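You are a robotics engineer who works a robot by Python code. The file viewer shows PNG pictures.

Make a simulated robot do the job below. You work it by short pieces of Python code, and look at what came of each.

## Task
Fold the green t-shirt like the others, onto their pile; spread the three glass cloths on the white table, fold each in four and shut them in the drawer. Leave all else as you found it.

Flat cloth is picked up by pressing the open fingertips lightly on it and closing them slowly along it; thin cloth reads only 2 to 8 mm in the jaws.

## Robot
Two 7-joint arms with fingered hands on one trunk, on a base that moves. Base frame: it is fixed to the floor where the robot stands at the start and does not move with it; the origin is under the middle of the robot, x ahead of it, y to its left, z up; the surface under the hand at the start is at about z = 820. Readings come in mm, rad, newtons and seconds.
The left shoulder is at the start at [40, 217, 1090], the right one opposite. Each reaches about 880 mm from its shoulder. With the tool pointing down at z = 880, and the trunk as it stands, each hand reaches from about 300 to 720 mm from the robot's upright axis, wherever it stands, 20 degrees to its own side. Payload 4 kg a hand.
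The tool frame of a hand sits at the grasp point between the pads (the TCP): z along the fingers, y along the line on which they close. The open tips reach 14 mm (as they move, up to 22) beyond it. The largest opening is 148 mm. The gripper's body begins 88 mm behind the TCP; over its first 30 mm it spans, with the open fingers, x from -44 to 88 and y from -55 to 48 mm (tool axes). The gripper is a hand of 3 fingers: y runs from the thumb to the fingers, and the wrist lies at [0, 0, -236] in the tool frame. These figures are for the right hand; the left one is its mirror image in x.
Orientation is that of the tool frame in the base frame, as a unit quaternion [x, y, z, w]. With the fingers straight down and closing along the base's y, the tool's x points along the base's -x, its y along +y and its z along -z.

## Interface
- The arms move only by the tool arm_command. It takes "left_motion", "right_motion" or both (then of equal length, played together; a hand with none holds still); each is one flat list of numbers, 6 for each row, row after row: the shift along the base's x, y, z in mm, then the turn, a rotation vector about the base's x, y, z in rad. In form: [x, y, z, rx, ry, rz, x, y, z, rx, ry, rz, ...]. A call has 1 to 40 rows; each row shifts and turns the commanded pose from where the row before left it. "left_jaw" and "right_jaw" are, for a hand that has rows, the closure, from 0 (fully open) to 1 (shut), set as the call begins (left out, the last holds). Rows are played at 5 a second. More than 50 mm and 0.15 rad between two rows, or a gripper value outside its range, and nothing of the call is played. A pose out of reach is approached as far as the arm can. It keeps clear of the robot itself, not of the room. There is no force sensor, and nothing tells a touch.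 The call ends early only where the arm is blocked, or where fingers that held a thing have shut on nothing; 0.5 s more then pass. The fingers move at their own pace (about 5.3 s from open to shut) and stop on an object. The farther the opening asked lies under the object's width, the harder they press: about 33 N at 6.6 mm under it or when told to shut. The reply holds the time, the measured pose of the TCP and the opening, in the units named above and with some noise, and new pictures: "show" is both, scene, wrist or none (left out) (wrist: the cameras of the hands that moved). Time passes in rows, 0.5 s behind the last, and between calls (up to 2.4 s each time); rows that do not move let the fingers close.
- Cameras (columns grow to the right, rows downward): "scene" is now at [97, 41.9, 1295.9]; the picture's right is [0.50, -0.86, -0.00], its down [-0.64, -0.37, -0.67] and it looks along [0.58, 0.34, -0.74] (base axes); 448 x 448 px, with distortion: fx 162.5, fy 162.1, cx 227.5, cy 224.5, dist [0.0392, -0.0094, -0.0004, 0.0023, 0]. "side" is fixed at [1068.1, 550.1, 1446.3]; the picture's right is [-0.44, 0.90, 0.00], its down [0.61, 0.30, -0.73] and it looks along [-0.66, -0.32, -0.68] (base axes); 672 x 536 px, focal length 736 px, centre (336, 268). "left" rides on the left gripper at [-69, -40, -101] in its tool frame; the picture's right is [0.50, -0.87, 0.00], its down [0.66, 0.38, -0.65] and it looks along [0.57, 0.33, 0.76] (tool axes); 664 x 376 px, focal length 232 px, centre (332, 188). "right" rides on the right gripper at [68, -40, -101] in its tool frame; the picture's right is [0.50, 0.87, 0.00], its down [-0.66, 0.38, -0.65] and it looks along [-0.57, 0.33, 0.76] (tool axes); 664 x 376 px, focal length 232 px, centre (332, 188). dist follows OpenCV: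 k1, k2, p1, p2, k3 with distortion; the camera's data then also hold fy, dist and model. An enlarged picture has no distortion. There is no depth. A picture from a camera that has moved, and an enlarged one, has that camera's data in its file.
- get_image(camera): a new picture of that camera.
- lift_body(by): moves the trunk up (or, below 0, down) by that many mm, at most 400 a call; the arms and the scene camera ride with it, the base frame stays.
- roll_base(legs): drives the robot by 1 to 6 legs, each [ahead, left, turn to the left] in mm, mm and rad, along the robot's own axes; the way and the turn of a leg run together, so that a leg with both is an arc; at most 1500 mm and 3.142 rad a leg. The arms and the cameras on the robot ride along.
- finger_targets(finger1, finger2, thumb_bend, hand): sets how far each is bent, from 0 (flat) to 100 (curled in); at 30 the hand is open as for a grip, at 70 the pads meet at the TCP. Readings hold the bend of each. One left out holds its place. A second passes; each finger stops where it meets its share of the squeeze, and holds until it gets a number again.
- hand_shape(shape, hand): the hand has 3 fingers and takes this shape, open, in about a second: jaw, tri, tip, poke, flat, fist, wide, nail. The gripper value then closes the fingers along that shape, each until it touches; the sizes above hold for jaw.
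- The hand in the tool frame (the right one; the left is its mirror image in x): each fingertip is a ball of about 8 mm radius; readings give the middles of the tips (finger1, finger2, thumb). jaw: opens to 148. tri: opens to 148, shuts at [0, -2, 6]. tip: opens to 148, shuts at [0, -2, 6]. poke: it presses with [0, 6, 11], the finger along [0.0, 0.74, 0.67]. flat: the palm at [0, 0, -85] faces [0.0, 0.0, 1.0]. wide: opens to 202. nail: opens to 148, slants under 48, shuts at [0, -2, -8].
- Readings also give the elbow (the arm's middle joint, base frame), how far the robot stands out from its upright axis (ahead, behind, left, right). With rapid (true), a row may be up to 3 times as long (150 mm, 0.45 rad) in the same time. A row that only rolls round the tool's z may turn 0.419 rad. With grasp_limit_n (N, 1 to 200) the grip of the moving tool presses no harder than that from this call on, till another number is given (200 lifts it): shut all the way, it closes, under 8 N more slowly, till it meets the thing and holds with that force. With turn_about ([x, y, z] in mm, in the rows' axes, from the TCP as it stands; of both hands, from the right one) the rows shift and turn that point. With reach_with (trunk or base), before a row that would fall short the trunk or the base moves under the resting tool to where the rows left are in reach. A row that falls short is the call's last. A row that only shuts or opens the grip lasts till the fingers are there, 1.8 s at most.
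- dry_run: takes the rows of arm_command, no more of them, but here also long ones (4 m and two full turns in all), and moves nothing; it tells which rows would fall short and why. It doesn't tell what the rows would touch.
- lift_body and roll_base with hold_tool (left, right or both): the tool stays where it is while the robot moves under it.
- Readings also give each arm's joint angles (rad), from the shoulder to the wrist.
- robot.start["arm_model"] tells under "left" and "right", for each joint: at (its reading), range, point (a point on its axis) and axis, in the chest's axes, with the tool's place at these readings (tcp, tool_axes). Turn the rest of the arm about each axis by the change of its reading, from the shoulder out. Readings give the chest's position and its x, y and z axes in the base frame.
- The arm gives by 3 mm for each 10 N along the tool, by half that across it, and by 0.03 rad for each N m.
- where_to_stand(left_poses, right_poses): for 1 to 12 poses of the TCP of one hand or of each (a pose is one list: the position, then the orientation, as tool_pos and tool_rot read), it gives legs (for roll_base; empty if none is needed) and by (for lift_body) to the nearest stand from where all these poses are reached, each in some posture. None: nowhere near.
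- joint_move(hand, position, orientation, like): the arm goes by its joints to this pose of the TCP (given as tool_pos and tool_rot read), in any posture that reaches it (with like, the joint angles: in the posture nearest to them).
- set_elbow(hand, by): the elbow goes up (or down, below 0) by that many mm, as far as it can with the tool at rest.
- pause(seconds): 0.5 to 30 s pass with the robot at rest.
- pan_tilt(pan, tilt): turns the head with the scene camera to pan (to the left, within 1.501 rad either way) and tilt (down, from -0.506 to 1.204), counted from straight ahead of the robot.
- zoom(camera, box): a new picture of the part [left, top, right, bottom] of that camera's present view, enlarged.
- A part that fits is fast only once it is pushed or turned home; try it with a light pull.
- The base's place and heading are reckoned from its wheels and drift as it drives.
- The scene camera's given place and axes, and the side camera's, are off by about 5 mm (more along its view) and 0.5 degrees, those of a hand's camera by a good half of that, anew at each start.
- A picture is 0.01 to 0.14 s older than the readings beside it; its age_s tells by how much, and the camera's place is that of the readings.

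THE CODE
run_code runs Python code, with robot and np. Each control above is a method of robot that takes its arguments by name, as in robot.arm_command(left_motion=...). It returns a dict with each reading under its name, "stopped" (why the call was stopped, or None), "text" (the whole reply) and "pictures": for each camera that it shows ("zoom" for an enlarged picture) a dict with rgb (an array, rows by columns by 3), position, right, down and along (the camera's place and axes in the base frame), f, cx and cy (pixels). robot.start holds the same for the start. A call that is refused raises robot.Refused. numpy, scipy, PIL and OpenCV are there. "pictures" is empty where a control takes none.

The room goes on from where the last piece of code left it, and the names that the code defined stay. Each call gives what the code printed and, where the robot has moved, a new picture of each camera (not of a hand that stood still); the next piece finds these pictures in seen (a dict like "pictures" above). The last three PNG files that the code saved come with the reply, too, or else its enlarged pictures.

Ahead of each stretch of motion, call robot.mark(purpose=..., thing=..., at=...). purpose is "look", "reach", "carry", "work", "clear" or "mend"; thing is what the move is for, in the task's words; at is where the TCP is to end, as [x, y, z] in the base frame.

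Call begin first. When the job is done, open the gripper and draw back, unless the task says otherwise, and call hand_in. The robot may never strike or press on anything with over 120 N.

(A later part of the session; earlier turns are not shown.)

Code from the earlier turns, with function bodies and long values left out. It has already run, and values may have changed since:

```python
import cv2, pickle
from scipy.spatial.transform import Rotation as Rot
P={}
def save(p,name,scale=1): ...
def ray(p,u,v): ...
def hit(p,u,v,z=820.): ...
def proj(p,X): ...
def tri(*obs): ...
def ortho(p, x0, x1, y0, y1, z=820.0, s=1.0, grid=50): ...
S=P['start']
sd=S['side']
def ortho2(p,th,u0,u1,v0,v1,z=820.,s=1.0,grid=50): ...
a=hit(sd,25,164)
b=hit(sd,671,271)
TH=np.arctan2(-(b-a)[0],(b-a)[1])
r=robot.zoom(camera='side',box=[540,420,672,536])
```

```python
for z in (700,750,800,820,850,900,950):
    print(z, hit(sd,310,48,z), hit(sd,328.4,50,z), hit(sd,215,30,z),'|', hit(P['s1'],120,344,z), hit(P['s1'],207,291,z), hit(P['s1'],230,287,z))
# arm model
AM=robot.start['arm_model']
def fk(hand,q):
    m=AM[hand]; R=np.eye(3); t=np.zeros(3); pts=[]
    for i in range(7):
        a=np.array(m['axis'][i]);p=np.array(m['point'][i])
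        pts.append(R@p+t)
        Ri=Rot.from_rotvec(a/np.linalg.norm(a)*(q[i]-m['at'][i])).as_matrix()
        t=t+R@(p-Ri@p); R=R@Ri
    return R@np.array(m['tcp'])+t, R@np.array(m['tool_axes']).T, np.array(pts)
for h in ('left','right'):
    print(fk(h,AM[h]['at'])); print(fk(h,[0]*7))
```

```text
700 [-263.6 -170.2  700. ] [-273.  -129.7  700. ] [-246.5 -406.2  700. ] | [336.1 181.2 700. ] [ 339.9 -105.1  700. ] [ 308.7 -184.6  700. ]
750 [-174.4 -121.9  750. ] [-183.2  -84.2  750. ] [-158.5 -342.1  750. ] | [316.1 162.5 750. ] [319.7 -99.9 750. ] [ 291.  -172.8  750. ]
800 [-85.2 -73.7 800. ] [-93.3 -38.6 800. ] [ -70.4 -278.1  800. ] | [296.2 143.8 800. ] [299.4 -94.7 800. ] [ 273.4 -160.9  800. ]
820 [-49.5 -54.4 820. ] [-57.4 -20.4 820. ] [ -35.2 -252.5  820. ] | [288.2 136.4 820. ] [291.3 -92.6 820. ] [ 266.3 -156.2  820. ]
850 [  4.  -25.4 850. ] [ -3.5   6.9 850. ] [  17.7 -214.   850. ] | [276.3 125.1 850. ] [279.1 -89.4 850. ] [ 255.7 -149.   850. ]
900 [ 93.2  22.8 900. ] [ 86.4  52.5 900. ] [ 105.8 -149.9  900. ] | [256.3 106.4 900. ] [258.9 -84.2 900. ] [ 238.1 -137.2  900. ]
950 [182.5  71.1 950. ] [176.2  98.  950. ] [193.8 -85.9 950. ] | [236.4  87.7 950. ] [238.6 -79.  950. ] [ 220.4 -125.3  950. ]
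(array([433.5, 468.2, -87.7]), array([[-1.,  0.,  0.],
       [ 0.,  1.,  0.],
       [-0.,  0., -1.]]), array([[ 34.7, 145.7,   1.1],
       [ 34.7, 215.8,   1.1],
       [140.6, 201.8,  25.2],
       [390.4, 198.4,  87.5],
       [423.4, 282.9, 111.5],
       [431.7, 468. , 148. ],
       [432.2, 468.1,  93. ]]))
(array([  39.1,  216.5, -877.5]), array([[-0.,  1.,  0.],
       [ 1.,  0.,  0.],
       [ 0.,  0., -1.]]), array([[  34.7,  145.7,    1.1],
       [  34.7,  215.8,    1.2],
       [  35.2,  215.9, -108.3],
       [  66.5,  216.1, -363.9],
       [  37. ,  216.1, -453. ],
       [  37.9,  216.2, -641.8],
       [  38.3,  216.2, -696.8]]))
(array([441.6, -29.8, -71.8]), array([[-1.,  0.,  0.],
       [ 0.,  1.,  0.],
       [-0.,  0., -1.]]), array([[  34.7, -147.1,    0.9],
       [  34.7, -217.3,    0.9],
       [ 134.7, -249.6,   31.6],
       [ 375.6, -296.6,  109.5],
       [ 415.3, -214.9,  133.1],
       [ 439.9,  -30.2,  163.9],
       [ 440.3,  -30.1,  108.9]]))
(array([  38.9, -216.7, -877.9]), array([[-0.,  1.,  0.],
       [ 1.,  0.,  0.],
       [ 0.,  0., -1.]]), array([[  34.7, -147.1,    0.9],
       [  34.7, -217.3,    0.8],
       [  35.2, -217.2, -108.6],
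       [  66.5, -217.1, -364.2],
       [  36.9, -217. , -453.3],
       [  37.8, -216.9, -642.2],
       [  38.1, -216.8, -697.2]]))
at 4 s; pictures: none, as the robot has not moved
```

```python
TH=0.2003
RT=Rot.from_euler('z',TH).as_matrix()
def T2B(p): return RT@np.asarray(p,float)
def B2T(p): return RT.T@np.asarray(p,float)
zp=P['z_pile']
X,e=tri((zp,163,266),(sd,19.6,160.5)); print(B2T(X),e)
for z in (820,865,875):
  print(z,[B2T(hit(zp,u/2,v/2,z))[:2] for u,v in [(326,536),(722,315),(380,107),(68,213),(268,132),(315,592),(705,378),(865,392)]])
for n,(u,v) in dict(hem=(74,242),pit=(391,300),sl1=(384,270),sl2=(500,246),sh=(591,364),col=(654,484),e1=(25,164),e2=(671,271)).items():
    print(n,B2T(hit(sd,u,v,824)))
print('right cam',[B2T(hit(S['right'],u,v,824))[:2] for u,v in [(268,143.5),(243,293),(622,167.5)]])
print('scene',[B2T(hit(P['s1'],u,v,824))[:2] for u,v in [(167.5,231.5),(22.5,312),(32,322),(16,215)]])
```

```text
[ 471.5 -285.4  878.4] [6.5, 6.5]
820 [array([ 517. , -306.8]), array([ 508.5, -599.3]), array([ 860.7, -608.7]), array([ 884.8, -363. ]), array([ 885.8, -525.1]), array([ 489. , -279.6]), array([ 473.5, -545.7]), array([ 402.4, -603.6])]
865 [array([ 476.6, -283.7]), array([ 468.8, -548.7]), array([ 787.9, -557.2]), array([ 809.8, -334.6]), array([ 810.7, -481.5]), array([ 451.2, -259.1]), array([ 437.2, -500.1]), array([ 372.8, -552.6])]
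875 [array([ 467.6, -278.6]), array([ 460. , -537.5]), array([ 771.8, -545.8]), array([ 793.1, -328.3]), array([ 794. , -471.8]), array([ 442.8, -254.5]), array([ 429.1, -490. ]), array([ 366.2, -541.3])]
hem [ 547.  -183.8  824. ]
pit [545.8 233.1 824. ]
sl1 [496.8 214.2 824. ]
sl2 [414.7 348.7 824. ]
sh [586.2 463.5 824. ]
col [721.6 522.4 824. ]
e1 [ 408.2 -341.6  824. ]
e2 [408.1 557.7 824. ]
right cam [array([ 547. , -176.8]), array([1023.8, -177.6]), array([421.9, 343.2])]
scene [array([ 552. , -177.6]), array([552.1, 234.5]), array([505.6, 218.6]), array([1056.3,  232.3])]
at 4 s; pictures: none, as the robot has not moved
```

```python
from scipy.optimize import least_squares
def Rtool(psi,tilt=0.,tdir=0.):
    """table frame. psi: direction (deg) of tool y (thumb->fingers) when down; then tilt (deg) so that z leans toward direction tdir (deg)"""
    y=np.array([np.cos(np.radians(psi)),np.sin(np.radians(psi)),0]); z=np.array([0,0,-1.]); x=np.cross(y,z)
    R=np.stack([x,y,z],1)
    d=np.array([np.cos(np.radians(tdir)),np.sin(np.radians(tdir)),0])
    return Rot.from_rotvec(np.cross(z,d)*np.radians(tilt)).as_matrix()@R
LIM=np.array(AM['left']['range'])
def ik(hand,p,R,q0,elz=None,w=0.0):
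    """p,R in chest frame"""
    q0=np.clip(np.array(q0,float),LIM[:,0]+1e-3,LIM[:,1]-1e-3)
    def f(q):
        t,Rq,pts=fk(hand,q)
        e=list(t-p)+list(200*Rot.from_matrix(Rq@R.T).as_rotvec())+list(0.5*(q-q0))
        if elz is not None: e.append(0.05*(pts[3][2]-elz))
        return e
    s=least_squares(f,q0,bounds=(LIM[:,0],LIM[:,1]))
    t,Rq,pts=fk(hand,s.x)
    return s.x,float(np.linalg.norm(s.fun[:6])),pts[3]
np.set_printoptions(precision=2,suppress=True,linewidth=150)
for hand,pl in (('left',[(430,255,-255),(230,255,-200),(440,255,-40),(655,255,-240)]),('right',[(560,-255,-255),(350,-255,-230),(540,-255,-240)])):
  for psi in (0,180):
    for br in ([1.3,0.8,-1.2,1.7,-2.0,2.15,1.],[1.3,0.8,-1.2,1.7,1.5,-2.15,0.]):
        q=br; print(hand,psi,br[5])
        for p in pl:
            q,e,el=ik(hand,np.array(p,float),Rtool(psi),q,elz=0); print('   ',p,q,round(e,1),el.round())
```

```text
left 0 2.15
    (430, 255, -255) [ 1.01  0.8  -0.83  1.98 -2.86  2.64  3.  ] 14.2 [ 275.  463. -124.]
    (230, 255, -200) [ 0.62  1.03 -0.26  2.51 -2.61  2.86  3.  ] 63.4 [ 172.  526. -138.]
    (440, 255, -40) [ 1.73  0.79 -1.15  1.8  -2.61  2.86  2.94] 0.2 [305. 457.  58.]
    (655, 255, -240) [ 1.56  0.38 -1.57  0.74 -2.18  1.9   2.89] 0.0 [385. 325.  -2.]
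left 0 -2.15
    (430, 255, -255) [ 1.57  0.92 -1.65  2.03  2.11 -1.82  1.68] 0.0 [279. 489.  -0.]
    (230, 255, -200) [ 1.52  1.13 -1.35  2.51  2.57 -2.08  2.12] 43.9 [217. 534.  -1.]
    (440, 255, -40) [ 1.89  0.83 -1.39  1.8   2.86 -2.48  2.02] 0.5 [288. 465.  91.]
    (655, 255, -240) [ 1.56  0.38 -1.59  0.74  2.19 -1.89  0.96] 0.0 [385. 325.  -0.]
left 180 2.15
    (430, 255, -255) [ 1.57  0.92 -1.64  2.03 -2.17  1.82  0.53] 0.0 [279. 489.  -0.]
    (230, 255, -200) [ 1.51  1.13 -1.35  2.51 -1.98  2.08  0.7 ] 44.0 [217. 534.  -1.]
    (440, 255, -40) [ 1.73  0.79 -1.15  1.8  -2.61  2.86 -0.2 ] 0.2 [305. 457.  58.]
    (655, 255, -240) [ 1.56  0.38 -1.57  0.74 -2.18  1.9  -0.25] 0.0 [385. 325.  -2.]
left 180 -2.15
    (430, 255, -255) [ 1.57  0.92 -1.64  2.03  2.11 -1.82 -1.46] 0.0 [279. 489.  -1.]
    (230, 255, -200) [ 1.52  1.13 -1.35  2.51  2.58 -2.08 -1.03] 44.0 [217. 534.  -1.]
    (440, 255, -40) [ 1.89  0.83 -1.39  1.8   2.86 -2.48 -1.12] 0.5 [287. 465.  92.]
    (655, 255, -240) [ 1.56  0.39 -1.59  0.75  2.19 -1.89 -2.18] 0.0 [384. 325.  -0.]
right 0 2.15
    (560, -255, -255) [ 1.26  0.62 -1.08  1.43 -2.72  2.31  3.  ] 0.4 [ 336. -409.  -81.]
    (350, -255, -230) [ 0.93  0.89 -0.69  2.26 -2.86  2.85  3.  ] 23.2 [ 245. -489. -125.]
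    (540, -255, -240) [ 1.25  0.66 -1.05  1.54 -2.75  2.4   3.  ] 0.4 [ 329. -421.  -80.]
right 0 -2.15
    (560, -255, -255) [ 1.57  0.68 -1.64  1.44  2.15 -1.81  1.32] 0.0 [ 338. -423.   -0.]
    (350, -255, -230) [ 1.56  1.03 -1.54  2.34  2.21 -1.94  1.93] 0.0 [ 248. -515.    0.]
    (540, -255, -240) [ 1.56  0.72 -1.58  1.54  2.18 -1.89  1.42] 0.0 [ 328. -437.   -0.]
right 180 2.15
    (560, -255, -255) [ 1.57  0.68 -1.64  1.44 -2.13  1.81  0.19] 0.0 [ 338. -423.   -0.]
    (350, -255, -230) [ 1.56  1.03 -1.54  2.34 -2.19  1.94  0.68] 0.0 [ 248. -515.    0.]
    (540, -255, -240) [ 1.57  0.72 -1.59  1.54 -2.18  1.89  0.21] 0.0 [ 328. -437.    0.]
right 180 -2.15
    (560, -255, -255) [ 1.57  0.68 -1.64  1.44  2.15 -1.82 -1.81] 0.0 [ 338. -423.   -1.]
    (350, -255, -230) [ 1.56  1.03 -1.54  2.34  2.21 -1.94 -1.21] 0.0 [ 248. -515.    0.]
    (540, -255, -240) [ 1.56  0.72 -1.58  1.54  2.18 -1.89 -1.72] 0.0 [ 328. -437.   -0.]
at 4 s; pictures: none, as the robot has not moved
```

```python
ST={'r':None}
CMD={}
def upd(r,sync=False):
    ST['r']=r
    if sync:
        for h in ('left','right'):
            CMD[h]=[np.array(r[h+'_tool_pos'],float),Rot.from_quat(r[h+'_tool_rot']).as_matrix()]
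    return r
def tp(h): return B2T(ST['r'][h+'_tool_pos'])
def tR(h): return RT.T@Rot.from_quat(ST['r'][h+'_tool_rot']).as_matrix()
def tips(h): return tp(h)+np.array(ST['r'][h+'_fingertips'])@tR(h).T
def base():
    x,y,a=ST['r']['robot x, y, heading']; p=B2T([x,y,0]); return np.array([p[0],p[1],a-TH])
def leg_to(u,v,a=0.,frm=None):
    b=base() if frm is None else np.array(frm); da=a-b[2]
    d=Rot.from_euler('z',-b[2]).apply([u-b[0],v-b[1],0])[:2]
    if abs(da)>1e-6:
        V=np.array([[np.sin(da),-(1-np.cos(da))],[1-np.cos(da),np.sin(da)]])/da; d=np.linalg.solve(V,d)
    return [float(d[0]),float(d[1]),float(da)]
def stat():
    r=ST['r']
    print('t',r['clock'],'stopped',r['stopped'],'base',base(),'chest',r['chest position'][2])
    for h in ('left','right'):
        print(h,'tcp',tp(h),'cmd',B2T(CMD[h][0]),'open',r[h+'_opening'],'bend',r[h+'_bend'],'q',r[h+'_joint angles'])
def mark(purpose,thing,at): robot.mark(purpose=purpose,thing=thing,at=[float(x) for x in T2B(at)])
upd(robot.start,True)
mark('reach','green t-shirt',[450,341,930])
r=robot.pan_tilt(pan=0.0,tilt=0.85)
r=upd(robot.roll_base(legs=[leg_to(-10,90,0)]),True); stat()
P['s3']=r['pictures']['scene']; save(P['s3'],'a',2)
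```

```text
t 7.5 stopped None base [-10.26  88.2    0.  ] chest 1088.8
left tcp [435.66 556.14 995.7 ] cmd [435.66 556.14 995.7 ] open 147.8 bend [30.0, 30.0, 30.0] q [1.789, -0.129, 1.393, 1.611, -1.021, -2.201, 0.824]
right tcp [ 444.53   58.52 1011.6 ] cmd [ 444.53   58.52 1011.6 ] open 147.8 bend [30.0, 30.0, 30.0] q [1.864, 0.298, -1.454, 1.691, -2.011, 2.15, 2.269]
at 8 s; pictures: scene, right, left, side, a.png
```

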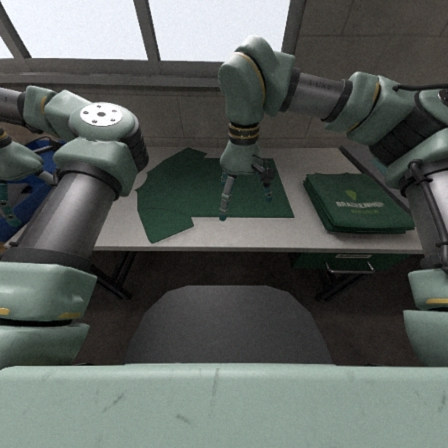

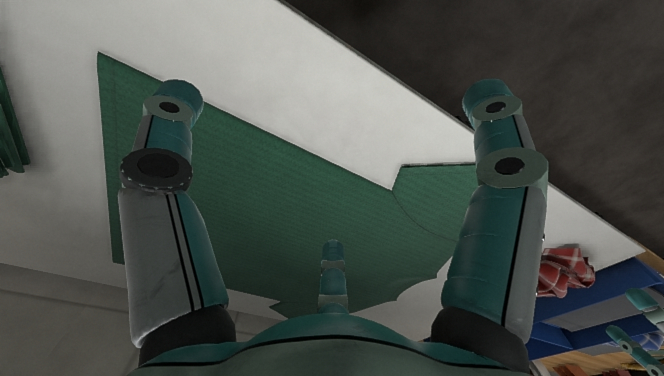

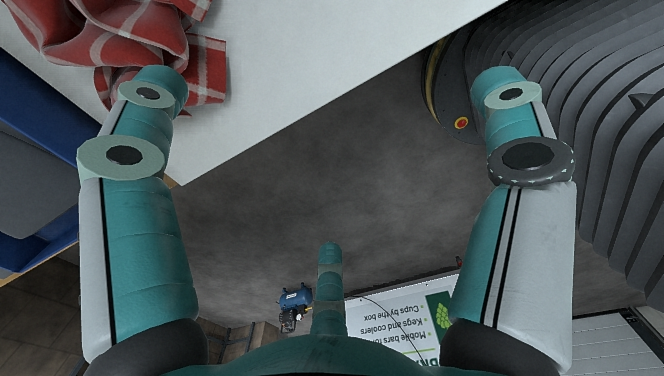

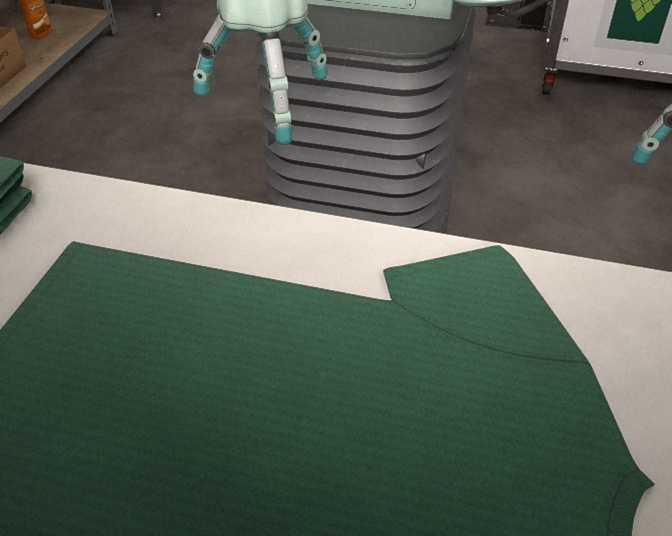

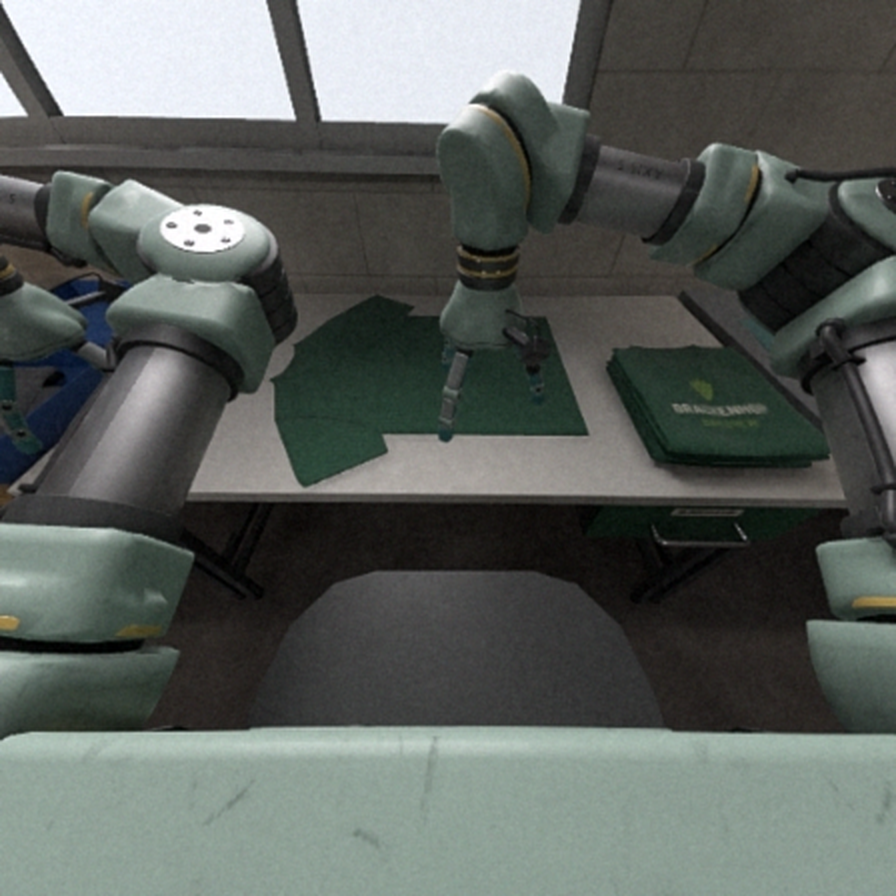

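```python
def tcam(p):
    q=dict(p)
    for k in ('position','right','down','along'): q[k]=RT.T@np.array(p[k])
    return q
def Z(cam,box): return tcam(robot.zoom(camera=cam,box=[int(b) for b in box])['pictures']['zoom'])
def G(cam): return tcam(robot.get_image(camera=cam)['pictures'][cam])
z1=Z('scene',[125,120,305,300]); P['shirt0']=z1
save(ortho(z1,380,1250,-300,650,z=824,s=1.0),'a')
z2=Z('scene',[280,150,430,300]); P['pile0']=z2
save(z2,'b',2)
save(ortho(z2,380,900,-650,-200,z=868,s=1.6),'c')
```

```text
at 8 s; pictures: a.png, b.png, c.png
```

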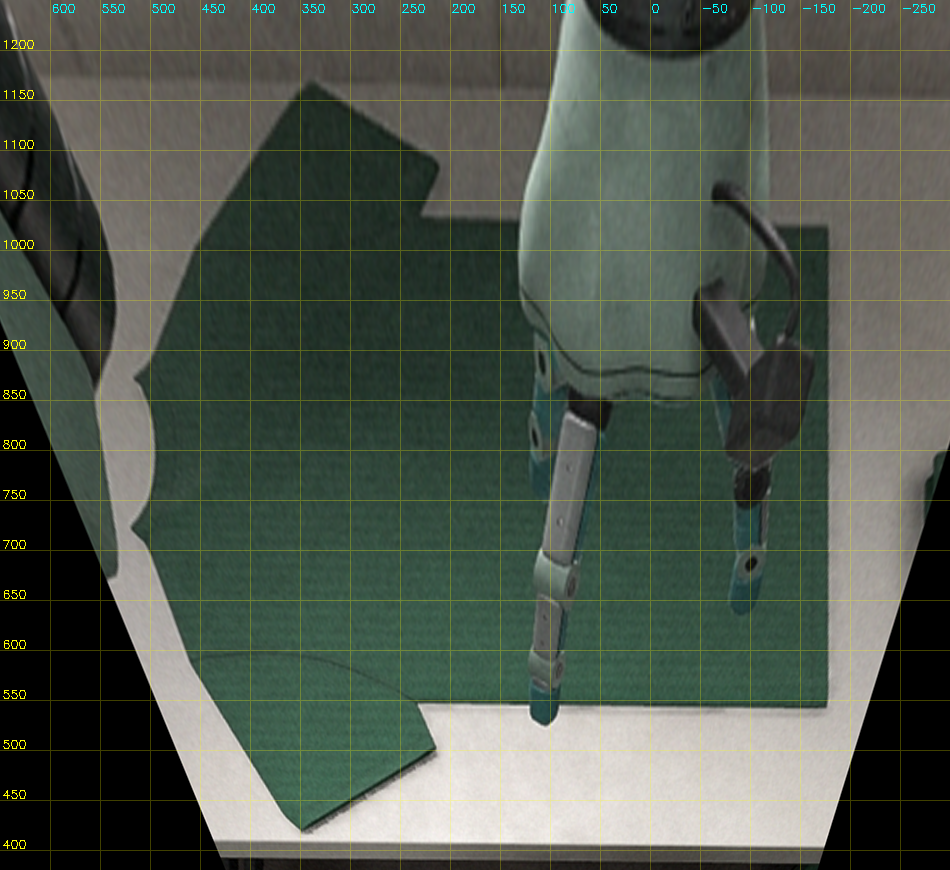

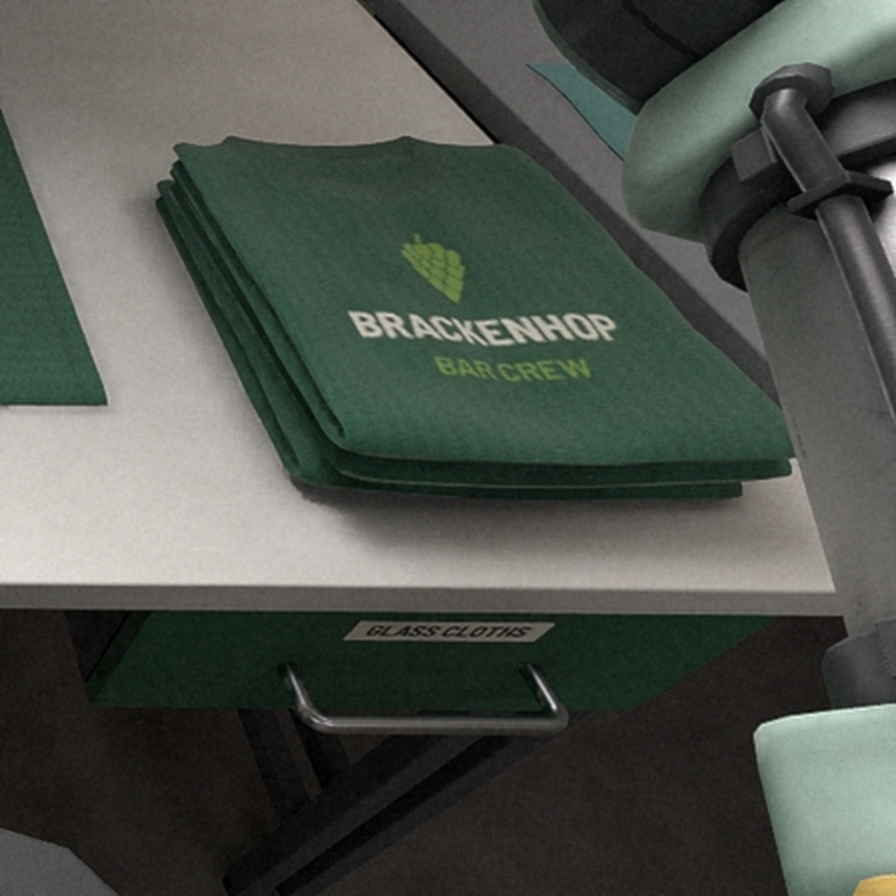

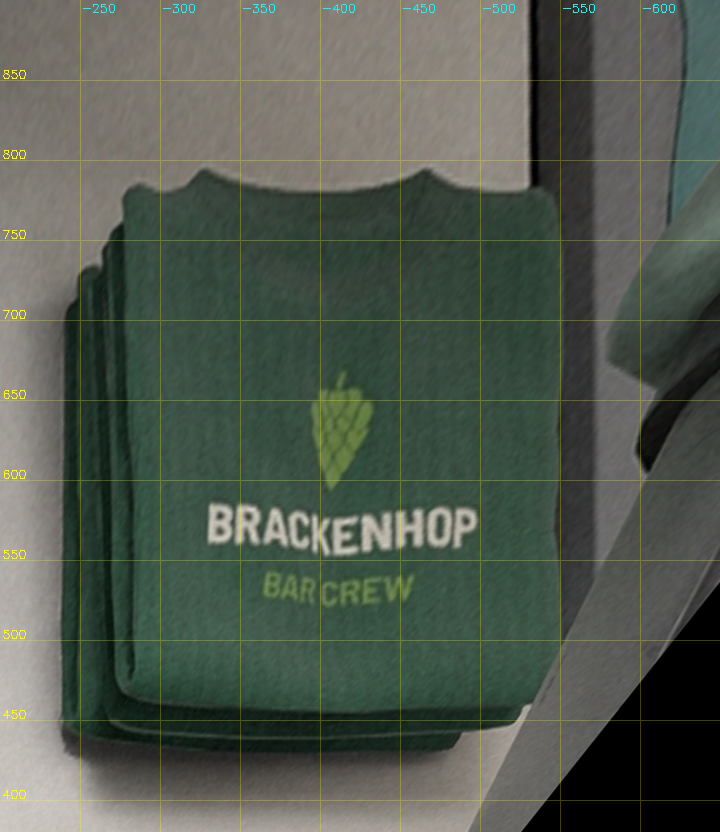

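```python
from scipy.spatial.transform import Slerp
from scipy.interpolate import PchipInterpolator
def cur(h): return B2T(CMD[h][0]), RT.T@CMD[h][1]
def rows_of(h,poses):
    p,R=CMD[h]; out=[]
    for pt,Rt in poses:
        pn=T2B(pt); Rn=RT@Rt
        out+=list(pn-p)+list(Rot.from_matrix(Rn@R.T).as_rotvec()); p,R=pn,Rn
    return [float(x) for x in out],[p,R]
def play(L=None,R=None,lj=None,rj=None,show=None,**kw):
    n=max(len(L or []),len(R or []))
    if L: L=list(L)+[L[-1]]*(n-len(L))
    if R: R=list(R)+[R[-1]]*(n-len(R))
    for i in range(0,n,40):
        a=dict(kw); ends={}
        for h,ps,j in (('left',L,lj),('right',R,rj)):
            if ps:
                a[h+'_motion'],ends[h]=rows_of(h,ps[i:i+40])
                if j is not None and i==0: a[h+'_jaw']=float(j)
        if show and i+40>=n: a['show']=show
        r=upd(robot.arm_command(**a))
        for h in ends: CMD[h]=ends[h]
        bad=[h for h in ends if np.linalg.norm(CMD[h][0]-np.array(r[h+'_tool_pos']))>12]
        if r['stopped'] or bad:
            print('!! stopped:',r['stopped'],bad); print(r['text'][:400]); upd(r,True); return False
    return True
def dry(L=None,R=None):
    a={}
    n=max(len(L or []),len(R or []))
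    for h,ps in (('left',L),('right',R)):
        if ps:
            ps=list(ps)+[ps[-1]]*(n-len(ps))
            if n>40: ps=[ps[int(i)] for i in np.linspace(0,n-1,40).round()]
            a[h+'_motion']=rows_of(h,ps)[0]
    r=robot.dry_run(**a); t=r['text']; print('dry:',t[:600]); return r
def dense(h,wps,start=None,m=60):
    """smooth curve through waypoints (pos,R or None), one parameter unit per waypoint"""
    p0,R0=start if start is not None else cur(h)
    ps=[np.array(p0,float)];Rs=[R0]
    for w in wps:
        p,R=w if isinstance(w,tuple) else (w,None)
        ps.append(np.array(p,float));Rs.append(Rs[-1] if R is None else R)
    t=np.arange(len(ps)); s=np.linspace(0,t[-1],m*(len(ps)-1)+1)
    pp=PchipInterpolator(t,np.array(ps))(s)
    return pp,Slerp(t,Rot.from_matrix(Rs))(s)
def plan(L=None,R=None,v=40.,w=0.13,nmin=1,ease=True,sL=None,sR=None):
    D={}
    if L: D['left']=dense('left',L,sL)
    if R: D['right']=dense('right',R,sR)
    cost=np.max([np.maximum(np.linalg.norm(np.diff(p,axis=0),axis=1)/v,(r[1:]*r[:-1].inv()).magnitude()/w) for p,r in D.values()],0)+1e-6
    c=np.r_[0,np.cumsum(cost)]
    n=max(nmin,int(np.ceil(c[-1]+(1.0 if ease and c[-1]>2 else 0))))
    wt=np.ones(n)
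    if ease and n>3: wt[0]=wt[-1]=0.5
    tt=np.cumsum(wt)/wt.sum()*c[-1]
    idx=np.interp(tt,c,np.arange(len(c)))
    out={}
    for h,(p,r) in D.items():
        pp=np.stack([np.interp(idx,np.arange(len(p)),p[:,k]) for k in range(3)],1)
        rr=Slerp(np.arange(len(p)),r)(np.clip(idx,0,len(p)-1)).as_matrix()
        out[h]=list(zip(pp,rr))
    return out.get('left'),out.get('right')
def go(L=None,R=None,v=40.,w=0.13,nmin=1,lj=None,rj=None,show=None,**kw):
    a,b=plan(L,R,v,w,nmin); return play(a,b,lj,rj,show,**kw)
def jmove(h,p,R,like=None):
    a=dict(hand=h,position=[float(x) for x in T2B(p)],orientation=[float(x) for x in Rot.from_matrix(RT@R).as_quat()])
    if like is not None: a['like']=[float(x) for x in like]
    return upd(robot.joint_move(**a),True)
def chest(p,R):
    r=ST['r']; C=np.array(r['chest axes']).T
    return C.T@(T2B(p)-np.array(r['chest position'])), C.T@RT@R
gR=np.array([575,-149,900.]); gL=np.array([459,339,920.])
a,b=plan(L=[[450,480,1000]],R=[(gR,Rtool(165))])
dry(a,b)
q,e,el=ik('left',*chest(gL,Rtool(107.5)),[1.57,0.9,-1.64,2.0,-2.17,1.8,-0.74],elz=-20); print(q,e,el)
mark('reach','green t-shirt (near hem corner)',gR)
play(a,b,lj=0.675,rj=0.675); stat()
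mark('reach','green t-shirt (near sleeve)',gL)
jmove('left',gL,Rtool(107.5),q); stat()
print(ST['r']['left_fingertips'],ST['r']['right_fingertips'])
```

```text
dry: every row is in reach
left fingertips at the last pose, as now bent (base frame): [[406.0, 614.0, 995.0], [267.0, 586.0, 995.0], [361.0, 480.0, 995.0]]
right fingertips at the last pose, as now bent (base frame): [[547.0, -100.0, 895.0], [555.0, 42.0, 896.0], [674.0, -36.0, 896.0]]
[ 1.45  0.82 -1.17  1.88 -2.48  2.42 -1.14] 0.0038100643487082955 [303.07 464.52 -18.71]
t 11.2 stopped None base [-10.26  88.2    0.  ] chest 1088.8
left tcp [ 449.48  480.48 1001.1 ] cmd [ 450.  480. 1000.] open 47.5 bend [57.0, 57.0, 57.0] q [1.81, -0.323, 1.414, 1.707, -1.049, -2.204, 0.922]
right tcp [ 574.19 -148.21  901.8 ] cmd [ 575. -149.  900.] open 47.9 bend [57.0, 57.0, 57.0] q [1.792, 0.604, -1.801, 1.367, -1.948, 1.822, 0.424]
Traceback (most recent call last):
  File "code13", line 80, in <module>
    jmove('left',gL,Rtool(107.5),q); stat()
    ~~~~~^^^^^^^^^^^^^^^^^^^^^^^^^^
  File "code13", line 69, in jmove
    return upd(robot.joint_move(**a),True)
               ~~~~~~~~~~~~~~~~^^^^^
Refused: it found no way there; nothing moved
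at 11 s; pictures: scene, right, left, side
```

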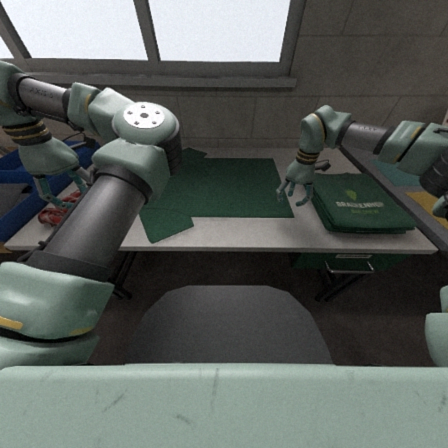

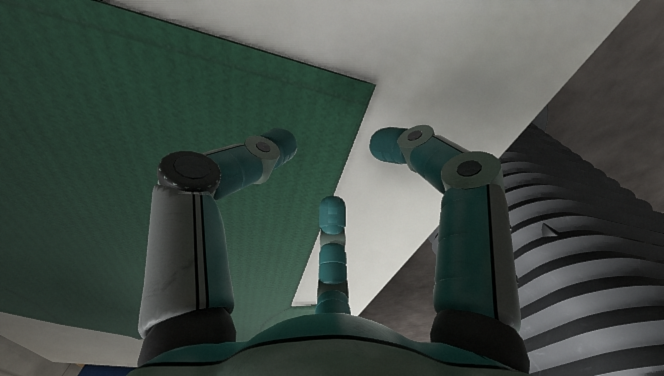

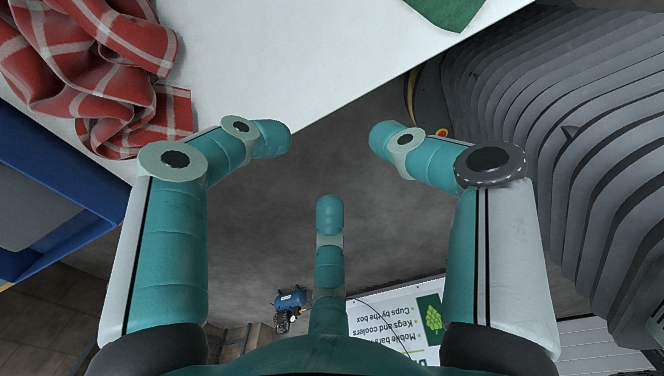

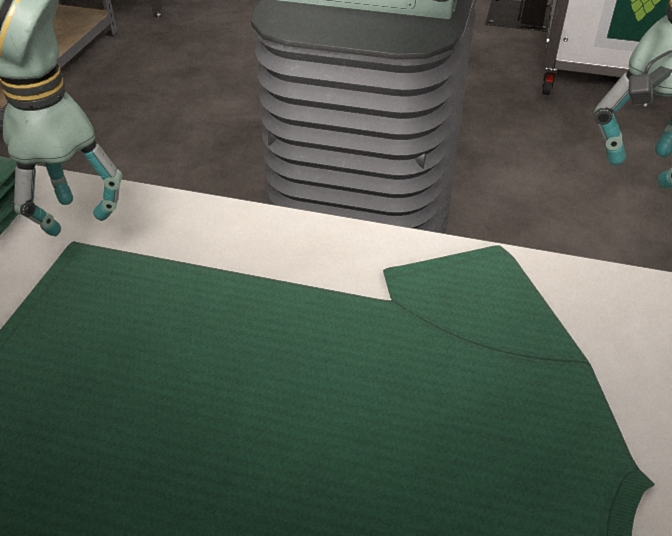

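```python
q0=np.array(ST['r']['left_joint angles'])
def jpath(h,q0,q1):
    pts=np.array([fk(h,q0+(q1-q0)*s)[0] for s in np.linspace(0,1,30)])
    a,b=pts[0],pts[-1]; d=b-a
    t=np.clip((pts-a)@d/(d@d),0,1); dev=np.linalg.norm(pts-a-t[:,None]*d,axis=1).max()
    els=np.array([fk(h,q0+(q1-q0)*s)[2][3] for s in np.linspace(0,1,30)])
    return round(dev), round(min(a[2],b[2])-pts[:,2].min()), els[:,2].min().round(), els[els[:,2].argmin()].round()
for psi,j7 in ((-12.5,1.4),(227.5,-0.6),(107.5,-2.7)):
  for elz in (0,-80,-120):
    q,e,el=ik('left',*chest(gL,Rtool(psi)),[1.57,0.9,-1.64,2.0,2.1,-1.8,j7],elz=elz); print(psi,q,round(e,1),el,jpath('left',q0,q))
```

```text
-12.5 [ 1.53  0.84 -1.3   1.88  2.45 -2.28  1.65] 0.0 [299.59 469.01   0.76] (456, 0, np.float64(1.0), array([300., 469.,   1.]))
-12.5 [ 1.28  0.75 -0.92  1.88  2.79 -2.86  2.12] 0.1 [311.07 448.37 -60.6 ] (354, 0, np.float64(-61.0), array([311., 448., -61.]))
-12.5 [ 1.28  0.75 -0.91  1.88  2.79 -2.86  2.12] 0.2 [310.99 448.4  -60.83] (354, 0, np.float64(-61.0), array([311., 448., -61.]))
227.5 [ 1.53  0.84 -1.3   1.88  2.45 -2.28 -0.44] 0.0 [299.46 469.14   0.72] (456, 0, np.float64(1.0), array([299., 469.,   1.]))
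227.5 [ 1.28  0.75 -0.92  1.88  2.79 -2.86  0.02] 0.1 [310.94 448.52 -60.61] (354, 0, np.float64(-61.0), array([311., 449., -61.]))
227.5 [ 1.28  0.75 -0.91  1.88  2.79 -2.86  0.02] 0.2 [310.86 448.55 -60.84] (354, 0, np.float64(-61.0), array([311., 449., -61.]))
107.5 [ 1.53  0.84 -1.3   1.88  2.45 -2.28 -2.54] 0.0 [299.48 469.12   0.72] (456, 0, np.float64(1.0), array([299., 469.,   1.]))
107.5 [ 1.28  0.75 -0.92  1.88  2.79 -2.86 -2.07] 0.1 [310.96 448.5  -60.6 ] (354, 0, np.float64(-61.0), array([311., 448., -61.]))
107.5 [ 1.28  0.75 -0.91  1.88  2.79 -2.86 -2.07] 0.2 [310.88 448.53 -60.82] (354, 0, np.float64(-61.0), array([311., 449., -61.]))
at 11 s; pictures: none, as the robot has not moved
```

```python
from scipy.optimize import minimize
def path_pts(h,qa,qb,n=12):
    o=[fk(h,qa+(qb-qa)*s) for s in np.linspace(0,1,n)]
    return np.array([x[0] for x in o]),np.array([x[2][3] for x in o]),np.array([x[1][:,2] for x in o])
res=[]
for psi,j7 in ((227.5,-0.3),(-12.5,1.7)):
    q1,e,el=ik('left',*chest(gL+[0,0,20],Rtool(psi)),[1.57,0.9,-1.64,2.0,2.1,-1.8,j7],elz=-20)
    def cost(qm):
        a,ea,za=path_pts('left',q0,qm); b,eb,zb=path_pts('left',qm,q1)
        L=np.linalg.norm(np.diff(np.r_[a,b],axis=0),axis=1).sum()
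        return L+5*np.maximum(0,-160-np.r_[a,b][:,2]).max()+5*np.maximum(0,-170-np.r_[ea,eb][:,2]).max()+60*np.abs(qm-(q0+q1)/2).sum()
    s=minimize(cost,(q0+q1)/2,bounds=[(a+.1,b-.1) for a,b in LIM],method='Powell',options=dict(maxiter=6,xtol=0.01))
    qm=s.x; t,R_,pts=fk('left',qm)
    print(psi,q1,'\n',qm,s.fun,t,R_[:,2],pts[3],jpath('left',q0,qm),jpath('left',qm,q1)); res.append((q1,qm))
```

```text
227.5 [ 1.44  0.8  -1.1   1.87  2.64 -2.57 -0.22] 
 [ 0.98  0.22  0.14  1.79  0.8  -2.76  0.35] 749.8310952461775 [587.02 449.77 -84.76] [ 0.51  0.5  -0.7 ] [ 347.58  300.02 -170.  ] (94, 0, np.float64(-170.0), array([ 348.,  300., -170.])) (151, 0, np.float64(-170.0), array([ 348.,  300., -170.]))
-12.5 [ 1.44  0.8  -1.1   1.87  2.64 -2.57  1.87] 
 [ 0.98  0.21  0.15  1.79  0.8  -2.76  1.4 ] 748.6101903583946 [589.25 444.23 -85.81] [ 0.51  0.49 -0.7 ] [ 348.7   295.73 -170.  ] (94, 0, np.float64(-170.0), array([ 349.,  296., -170.])) (151, 0, np.float64(-170.0), array([ 349.,  296., -170.]))
at 11 s; pictures: none, as the robot has not moved
```

```python
q1,qm=res[0]
def fkT(h,q):
    t,R_,_=fk(h,q); r=ST['r']; C=np.array(r['chest axes']).T
    return B2T(C@t+np.array(r['chest position'])), RT.T@C@R_
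mark('reach','green t-shirt (near sleeve)',gL+[0,0,20])
jmove('left',*fkT('left',qm),qm); stat()
jmove('left',gL+[0,0,20],Rtool(227.5),q1); stat()
print(ST['r']['left_fingertips'],ST['r']['right_fingertips'],ST['r']['left_elbow'])
```

```text
t 17.1 stopped None base [-10.26  88.2    0.  ] chest 1089.2
left tcp [ 584.14  536.61 1001.2 ] cmd [ 584.14  536.61 1001.2 ] open 47.5 bend [57.0, 57.0, 57.0] q [1.307, 0.915, -0.906, 1.808, 1.625, -2.489, 1.175]
right tcp [ 574.22 -147.09  902.  ] cmd [ 574.22 -147.09  902.  ] open 47.9 bend [57.0, 57.0, 57.0] q [1.78, 0.606, -1.78, 1.365, -1.967, 1.838, 0.417]
t 19.6 stopped None base [-10.26  88.2    0.  ] chest 1088.0
left tcp [459.01 337.93 940.2 ] cmd [459.01 337.93 940.2 ] open 47.5 bend [57.0, 57.0, 57.0] q [1.513, 0.82, -1.185, 1.883, 2.592, -2.454, -0.298]
right tcp [ 574.2  -147.19  902.  ] cmd [ 574.2  -147.19  902.  ] open 47.9 bend [57.0, 57.0, 57.0] q [1.787, 0.604, -1.789, 1.365, -1.958, 1.833, 0.419]
[[-27.9, 15.5, 5.9], [28.0, 15.7, 5.9], [0.0, -31.7, 5.9]] [[28.3, 15.6, 5.5], [-27.0, 16.7, 5.9], [0.5, -32.3, 5.8]] [186.0, 602.0, 1085.0]
at 20 s; pictures: scene, left, side
```

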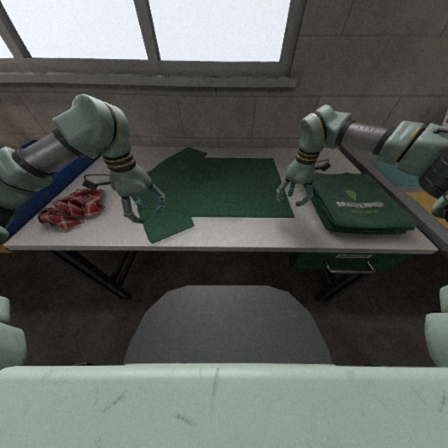

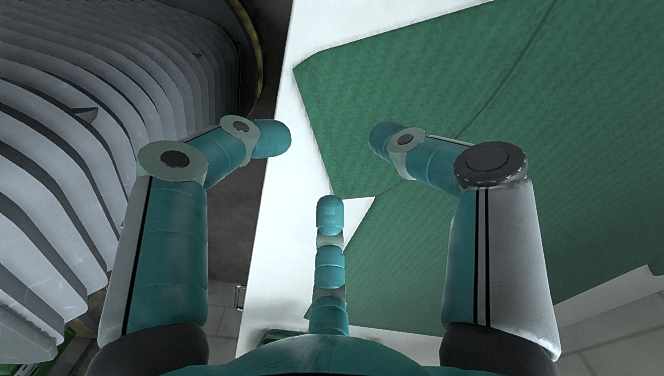

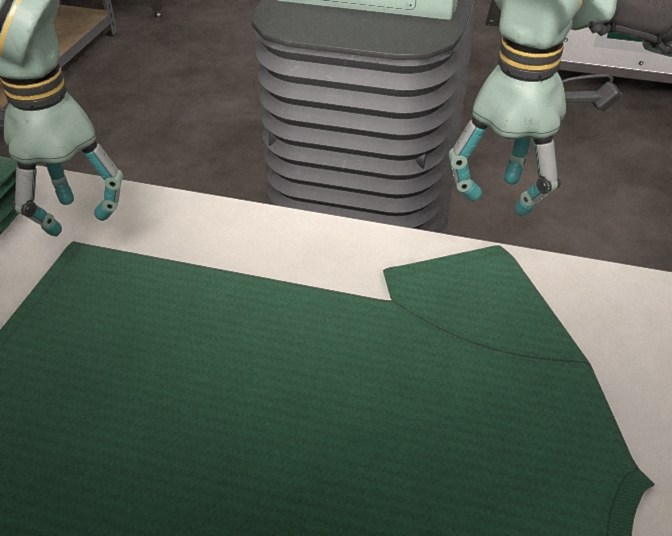

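```python
pl=G('left'); pr=G('right'); ps=G('side'); pc=G('scene')
zr=Z('right',[326,45,426,125]); zl=Z('left',[250,30,350,110])
save(zr,'a'); save(zl,'b')
for h,p in (('left',pl),('right',pr)):
    print(h,tips(h)); print(' own cam',proj(p,tips(h))[0],' side',proj(ps,tips(h))[0],' scene',proj(pc,tips(h))[0])
for z in (818,822,826): print(z,hit(pr,376,85,z),hit(pl,293,69,z),hit(tcam(S['right']),268,143.5,z))
print(tri((pr,376,85),(tcam(S['right']),268,143.5)))
print(tri((pr,376,85),(ps,74,242)))
print(tri((pl,293,69),(ps,501,246)))
im=ps['rgb'].copy()
im=cv2.resize(im,None,fx=2,fy=2,interpolation=cv2.INTER_CUBIC)
for h in ('left','right'):
    for uv in proj(ps,tips(h))[0]: cv2.circle(im,tuple(int(round(x*2)) for x in uv),14,(255,0,0),1)
save(im[:600],'c')
```

```text
left [[427.99 345.43 934.33]
 [468.94 307.38 934.39]
 [480.5  361.21 934.18]]
 own cam [[281.24 144.96]
 [333.12 208.83]
 [384.24 146.07]]  side [[510.36 181.65]
 [473.47 197.21]
 [520.55 210.99]]  scene [[141.12 220.31]
 [157.92 210.75]
 [141.89 208.21]]
right [[ 551.84 -170.54  896.56]
 [ 564.98 -116.81  896.08]
 [ 605.27 -155.97  896.16]]
 own cam [[384.28 146.54]
 [333.02 210.22]
 [278.67 146.52]]  side [[ 67.32 201.13]
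 [102.34 215.07]
 [ 55.06 230.7 ]]  scene [[298.79 202.34]
 [282.99 200.14]
 [290.96 193.24]]
818 [ 547.54 -178.9   818.  ] [417.74 351.05 818.  ] [ 550.81 -177.55  818.  ]
822 [ 548.57 -179.88  822.  ] [418.05 352.17 822.  ] [ 548.25 -177.08  822.  ]
826 [ 549.6  -180.86  826.  ] [418.36 353.3  826.  ] [ 545.69 -176.61  826.  ]
(array([ 548.62, -178.36,  820.56]), [1.2, 1.2])
(array([ 549.97, -181.19,  827.15]), [0.1, 0.1])
(array([417.85, 351.5 , 826.01]), [1.8, 1.8])
at 20 s; pictures: a.png, b.png, c.png
```

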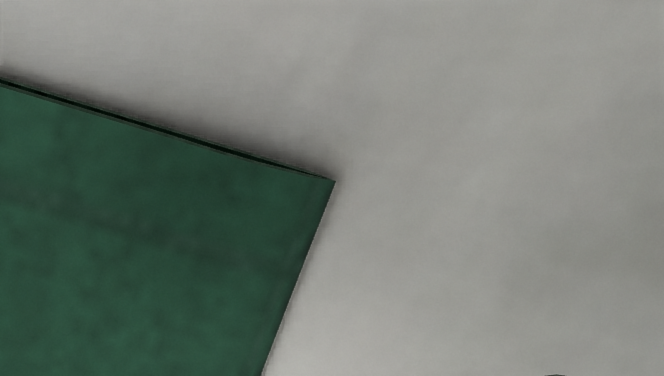

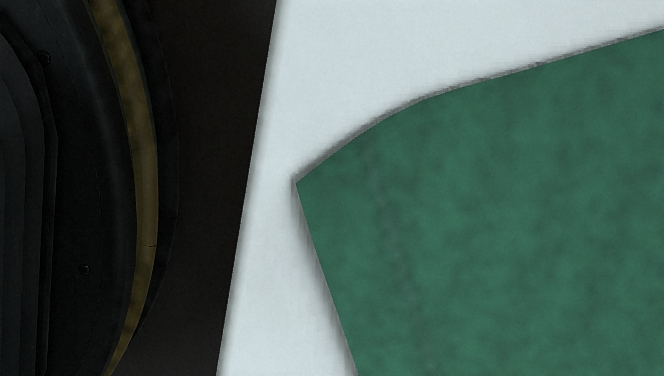

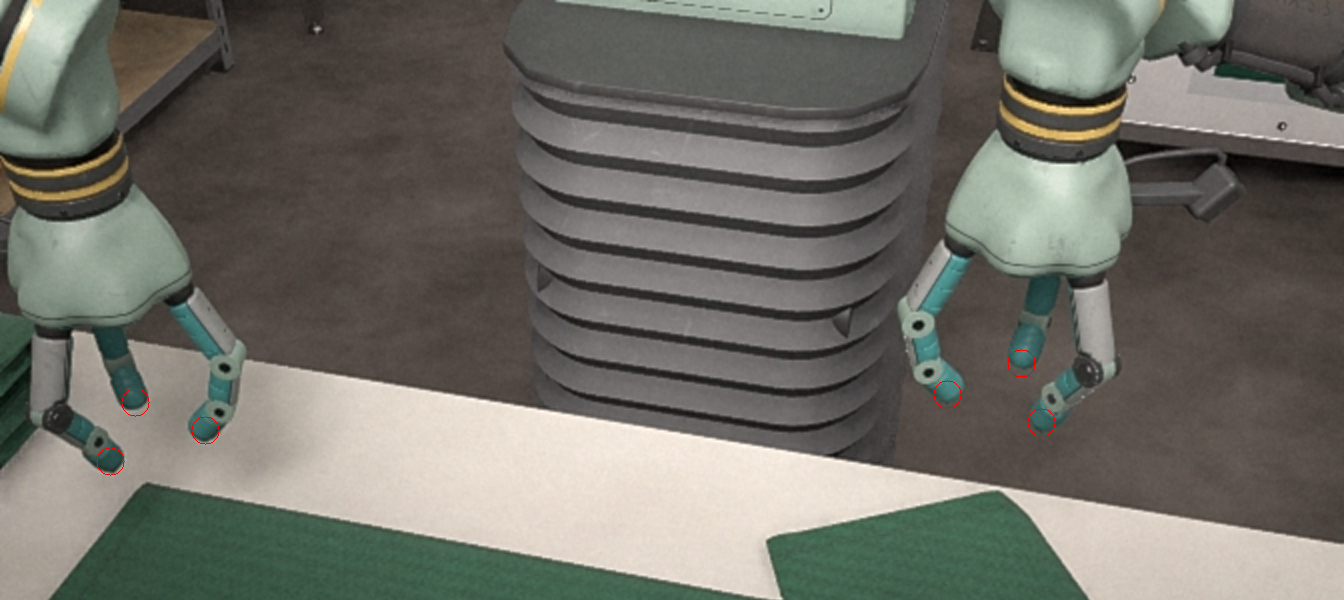

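```python
gR=np.array([578,-151,834.]); gL=np.array([459,343,834.])
mark('reach','green t-shirt',gL)
a,b=plan(L=[(gL+[0,0,10],Rtool(227.5))],R=[(gR+[0,0,10],Rtool(165))],v=35)
a+= [(gL+[0,0,z],Rtool(227.5)) for z in (5,2,0)]; b+=[(gR+[0,0,z],Rtool(165)) for z in (5,2,0)]
play(a,b); stat(); print(tips('left'),tips('right'),ST['r']['left_fingertips'],ST['r']['right_fingertips'])
save(Z('side',[430,190,580,310]),'a'); save(Z('side',[20,190,170,310]),'b')
```

```text
t 21.4 stopped None base [-10.26  88.2    0.  ] chest 1085.7
left tcp [458.32 343.07 836.6 ] cmd [459. 343. 834.] open 47.5 bend [57.0, 57.0, 57.0] q [1.262, 0.845, -1.171, 1.923, 2.232, -2.244, -0.487]
right tcp [ 577.58 -151.65  837.  ] cmd [ 578. -151.  834.] open 48.3 bend [57.0, 57.0, 57.0] q [1.667, 0.609, -1.784, 1.354, -1.988, 1.719, 0.464]
[[427.28 350.45 830.64]
 [468.4  312.58 830.75]
 [479.72 366.46 830.72]] [[ 555.2  -174.96  831.5 ]
 [ 568.41 -121.25  831.1 ]
 [ 608.65 -160.47  831.2 ]] [[-27.9, 15.5, 5.9], [28.0, 15.7, 5.9], [0.0, -31.7, 5.9]] [[28.3, 15.6, 5.5], [-27.0, 16.7, 5.9], [0.5, -32.3, 5.8]]
at 21 s; pictures: scene, right, left, side, a.png, b.png
```

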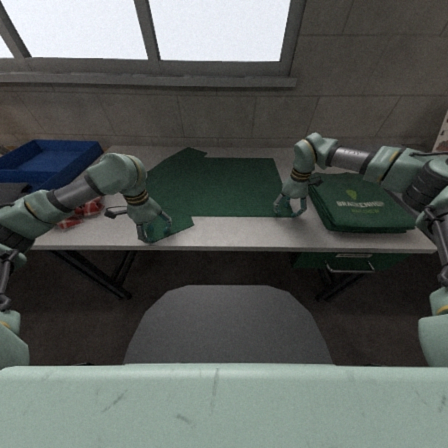

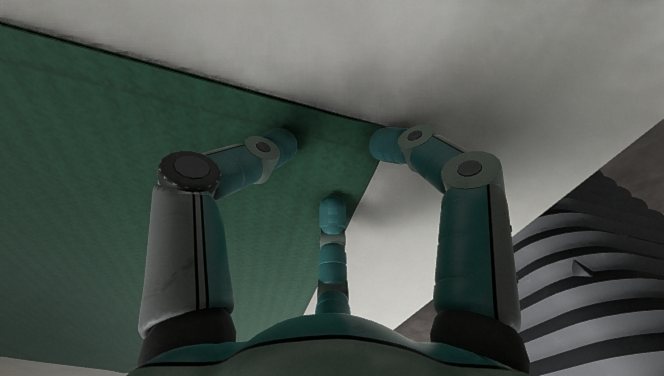

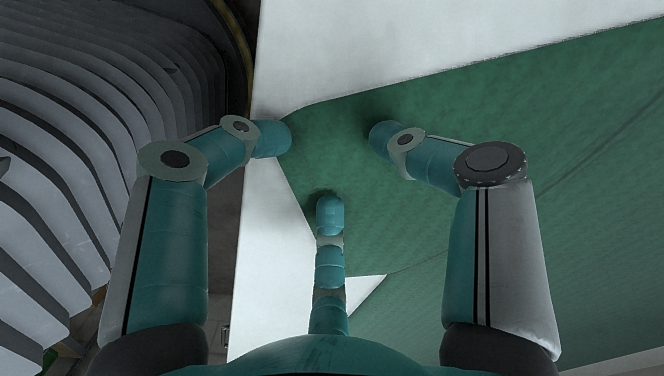

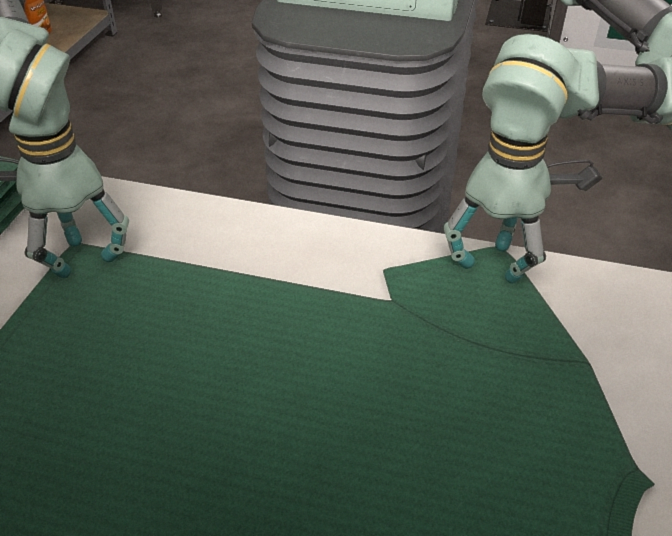

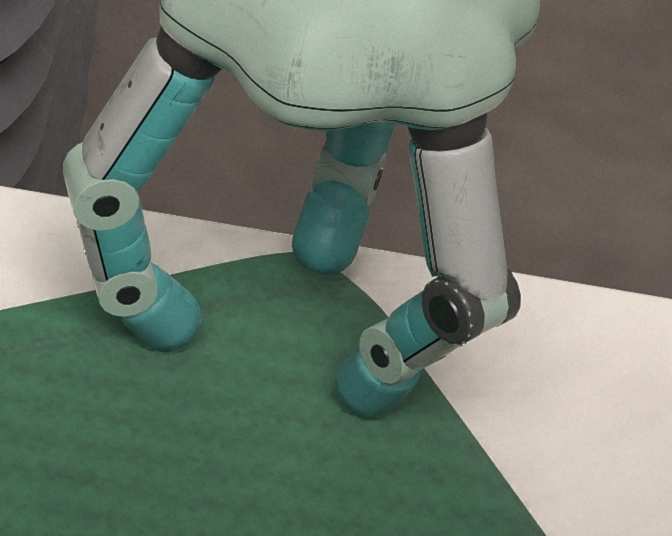

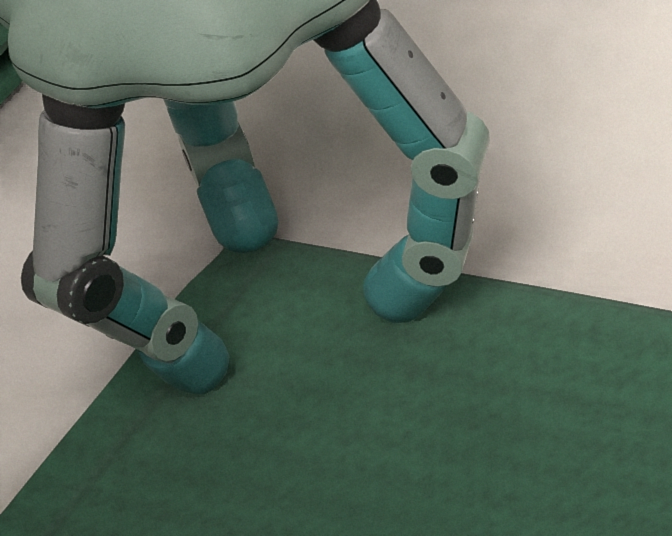

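```python
print(upd(robot.get_image(camera='side')).keys() if False else '')
def uvec(a): return np.array([np.cos(np.radians(a)),np.sin(np.radians(a)),0.])
n=9
a=[(gL+uvec(-12.5)*10*(i+1)/n,Rtool(227.5)) for i in range(n)]
b=[(gR+uvec(45)*10*(i+1)/n,Rtool(165)) for i in range(n)]
mark('work','green t-shirt (pinch)',a[-1][0])
play(a,b,lj=1,rj=1); stat(); print(tips('left'),tips('right'))
save(Z('side',[430,190,580,310]),'a'); save(Z('side',[20,190,170,310]),'b')
```

```text
t 23.8 stopped None base [-10.26  88.2    0.  ] chest 1089.0
left tcp [468.44 341.12 837.3 ] cmd [468.76 340.84 834.  ] open 0.0 bend [69.0, 68.0, 70.0] q [1.236, 0.817, -1.136, 1.88, 2.229, -2.276, -0.496]
right tcp [ 584.66 -144.41  838.5 ] cmd [ 585.07 -143.93  834.  ] open 0.0 bend [67.0, 67.0, 70.0] q [1.658, 0.581, -1.78, 1.316, -1.986, 1.714, 0.459]
[[458.55 342.72 830.56]
 [471.12 330.54 831.53]
 [474.08 346.81 831.21]] [[ 575.75 -152.68  831.06]
 [ 581.86 -133.3   830.99]
 [ 592.93 -146.51  831.54]]
at 24 s; pictures: scene, right, left, side, a.png, b.png
```

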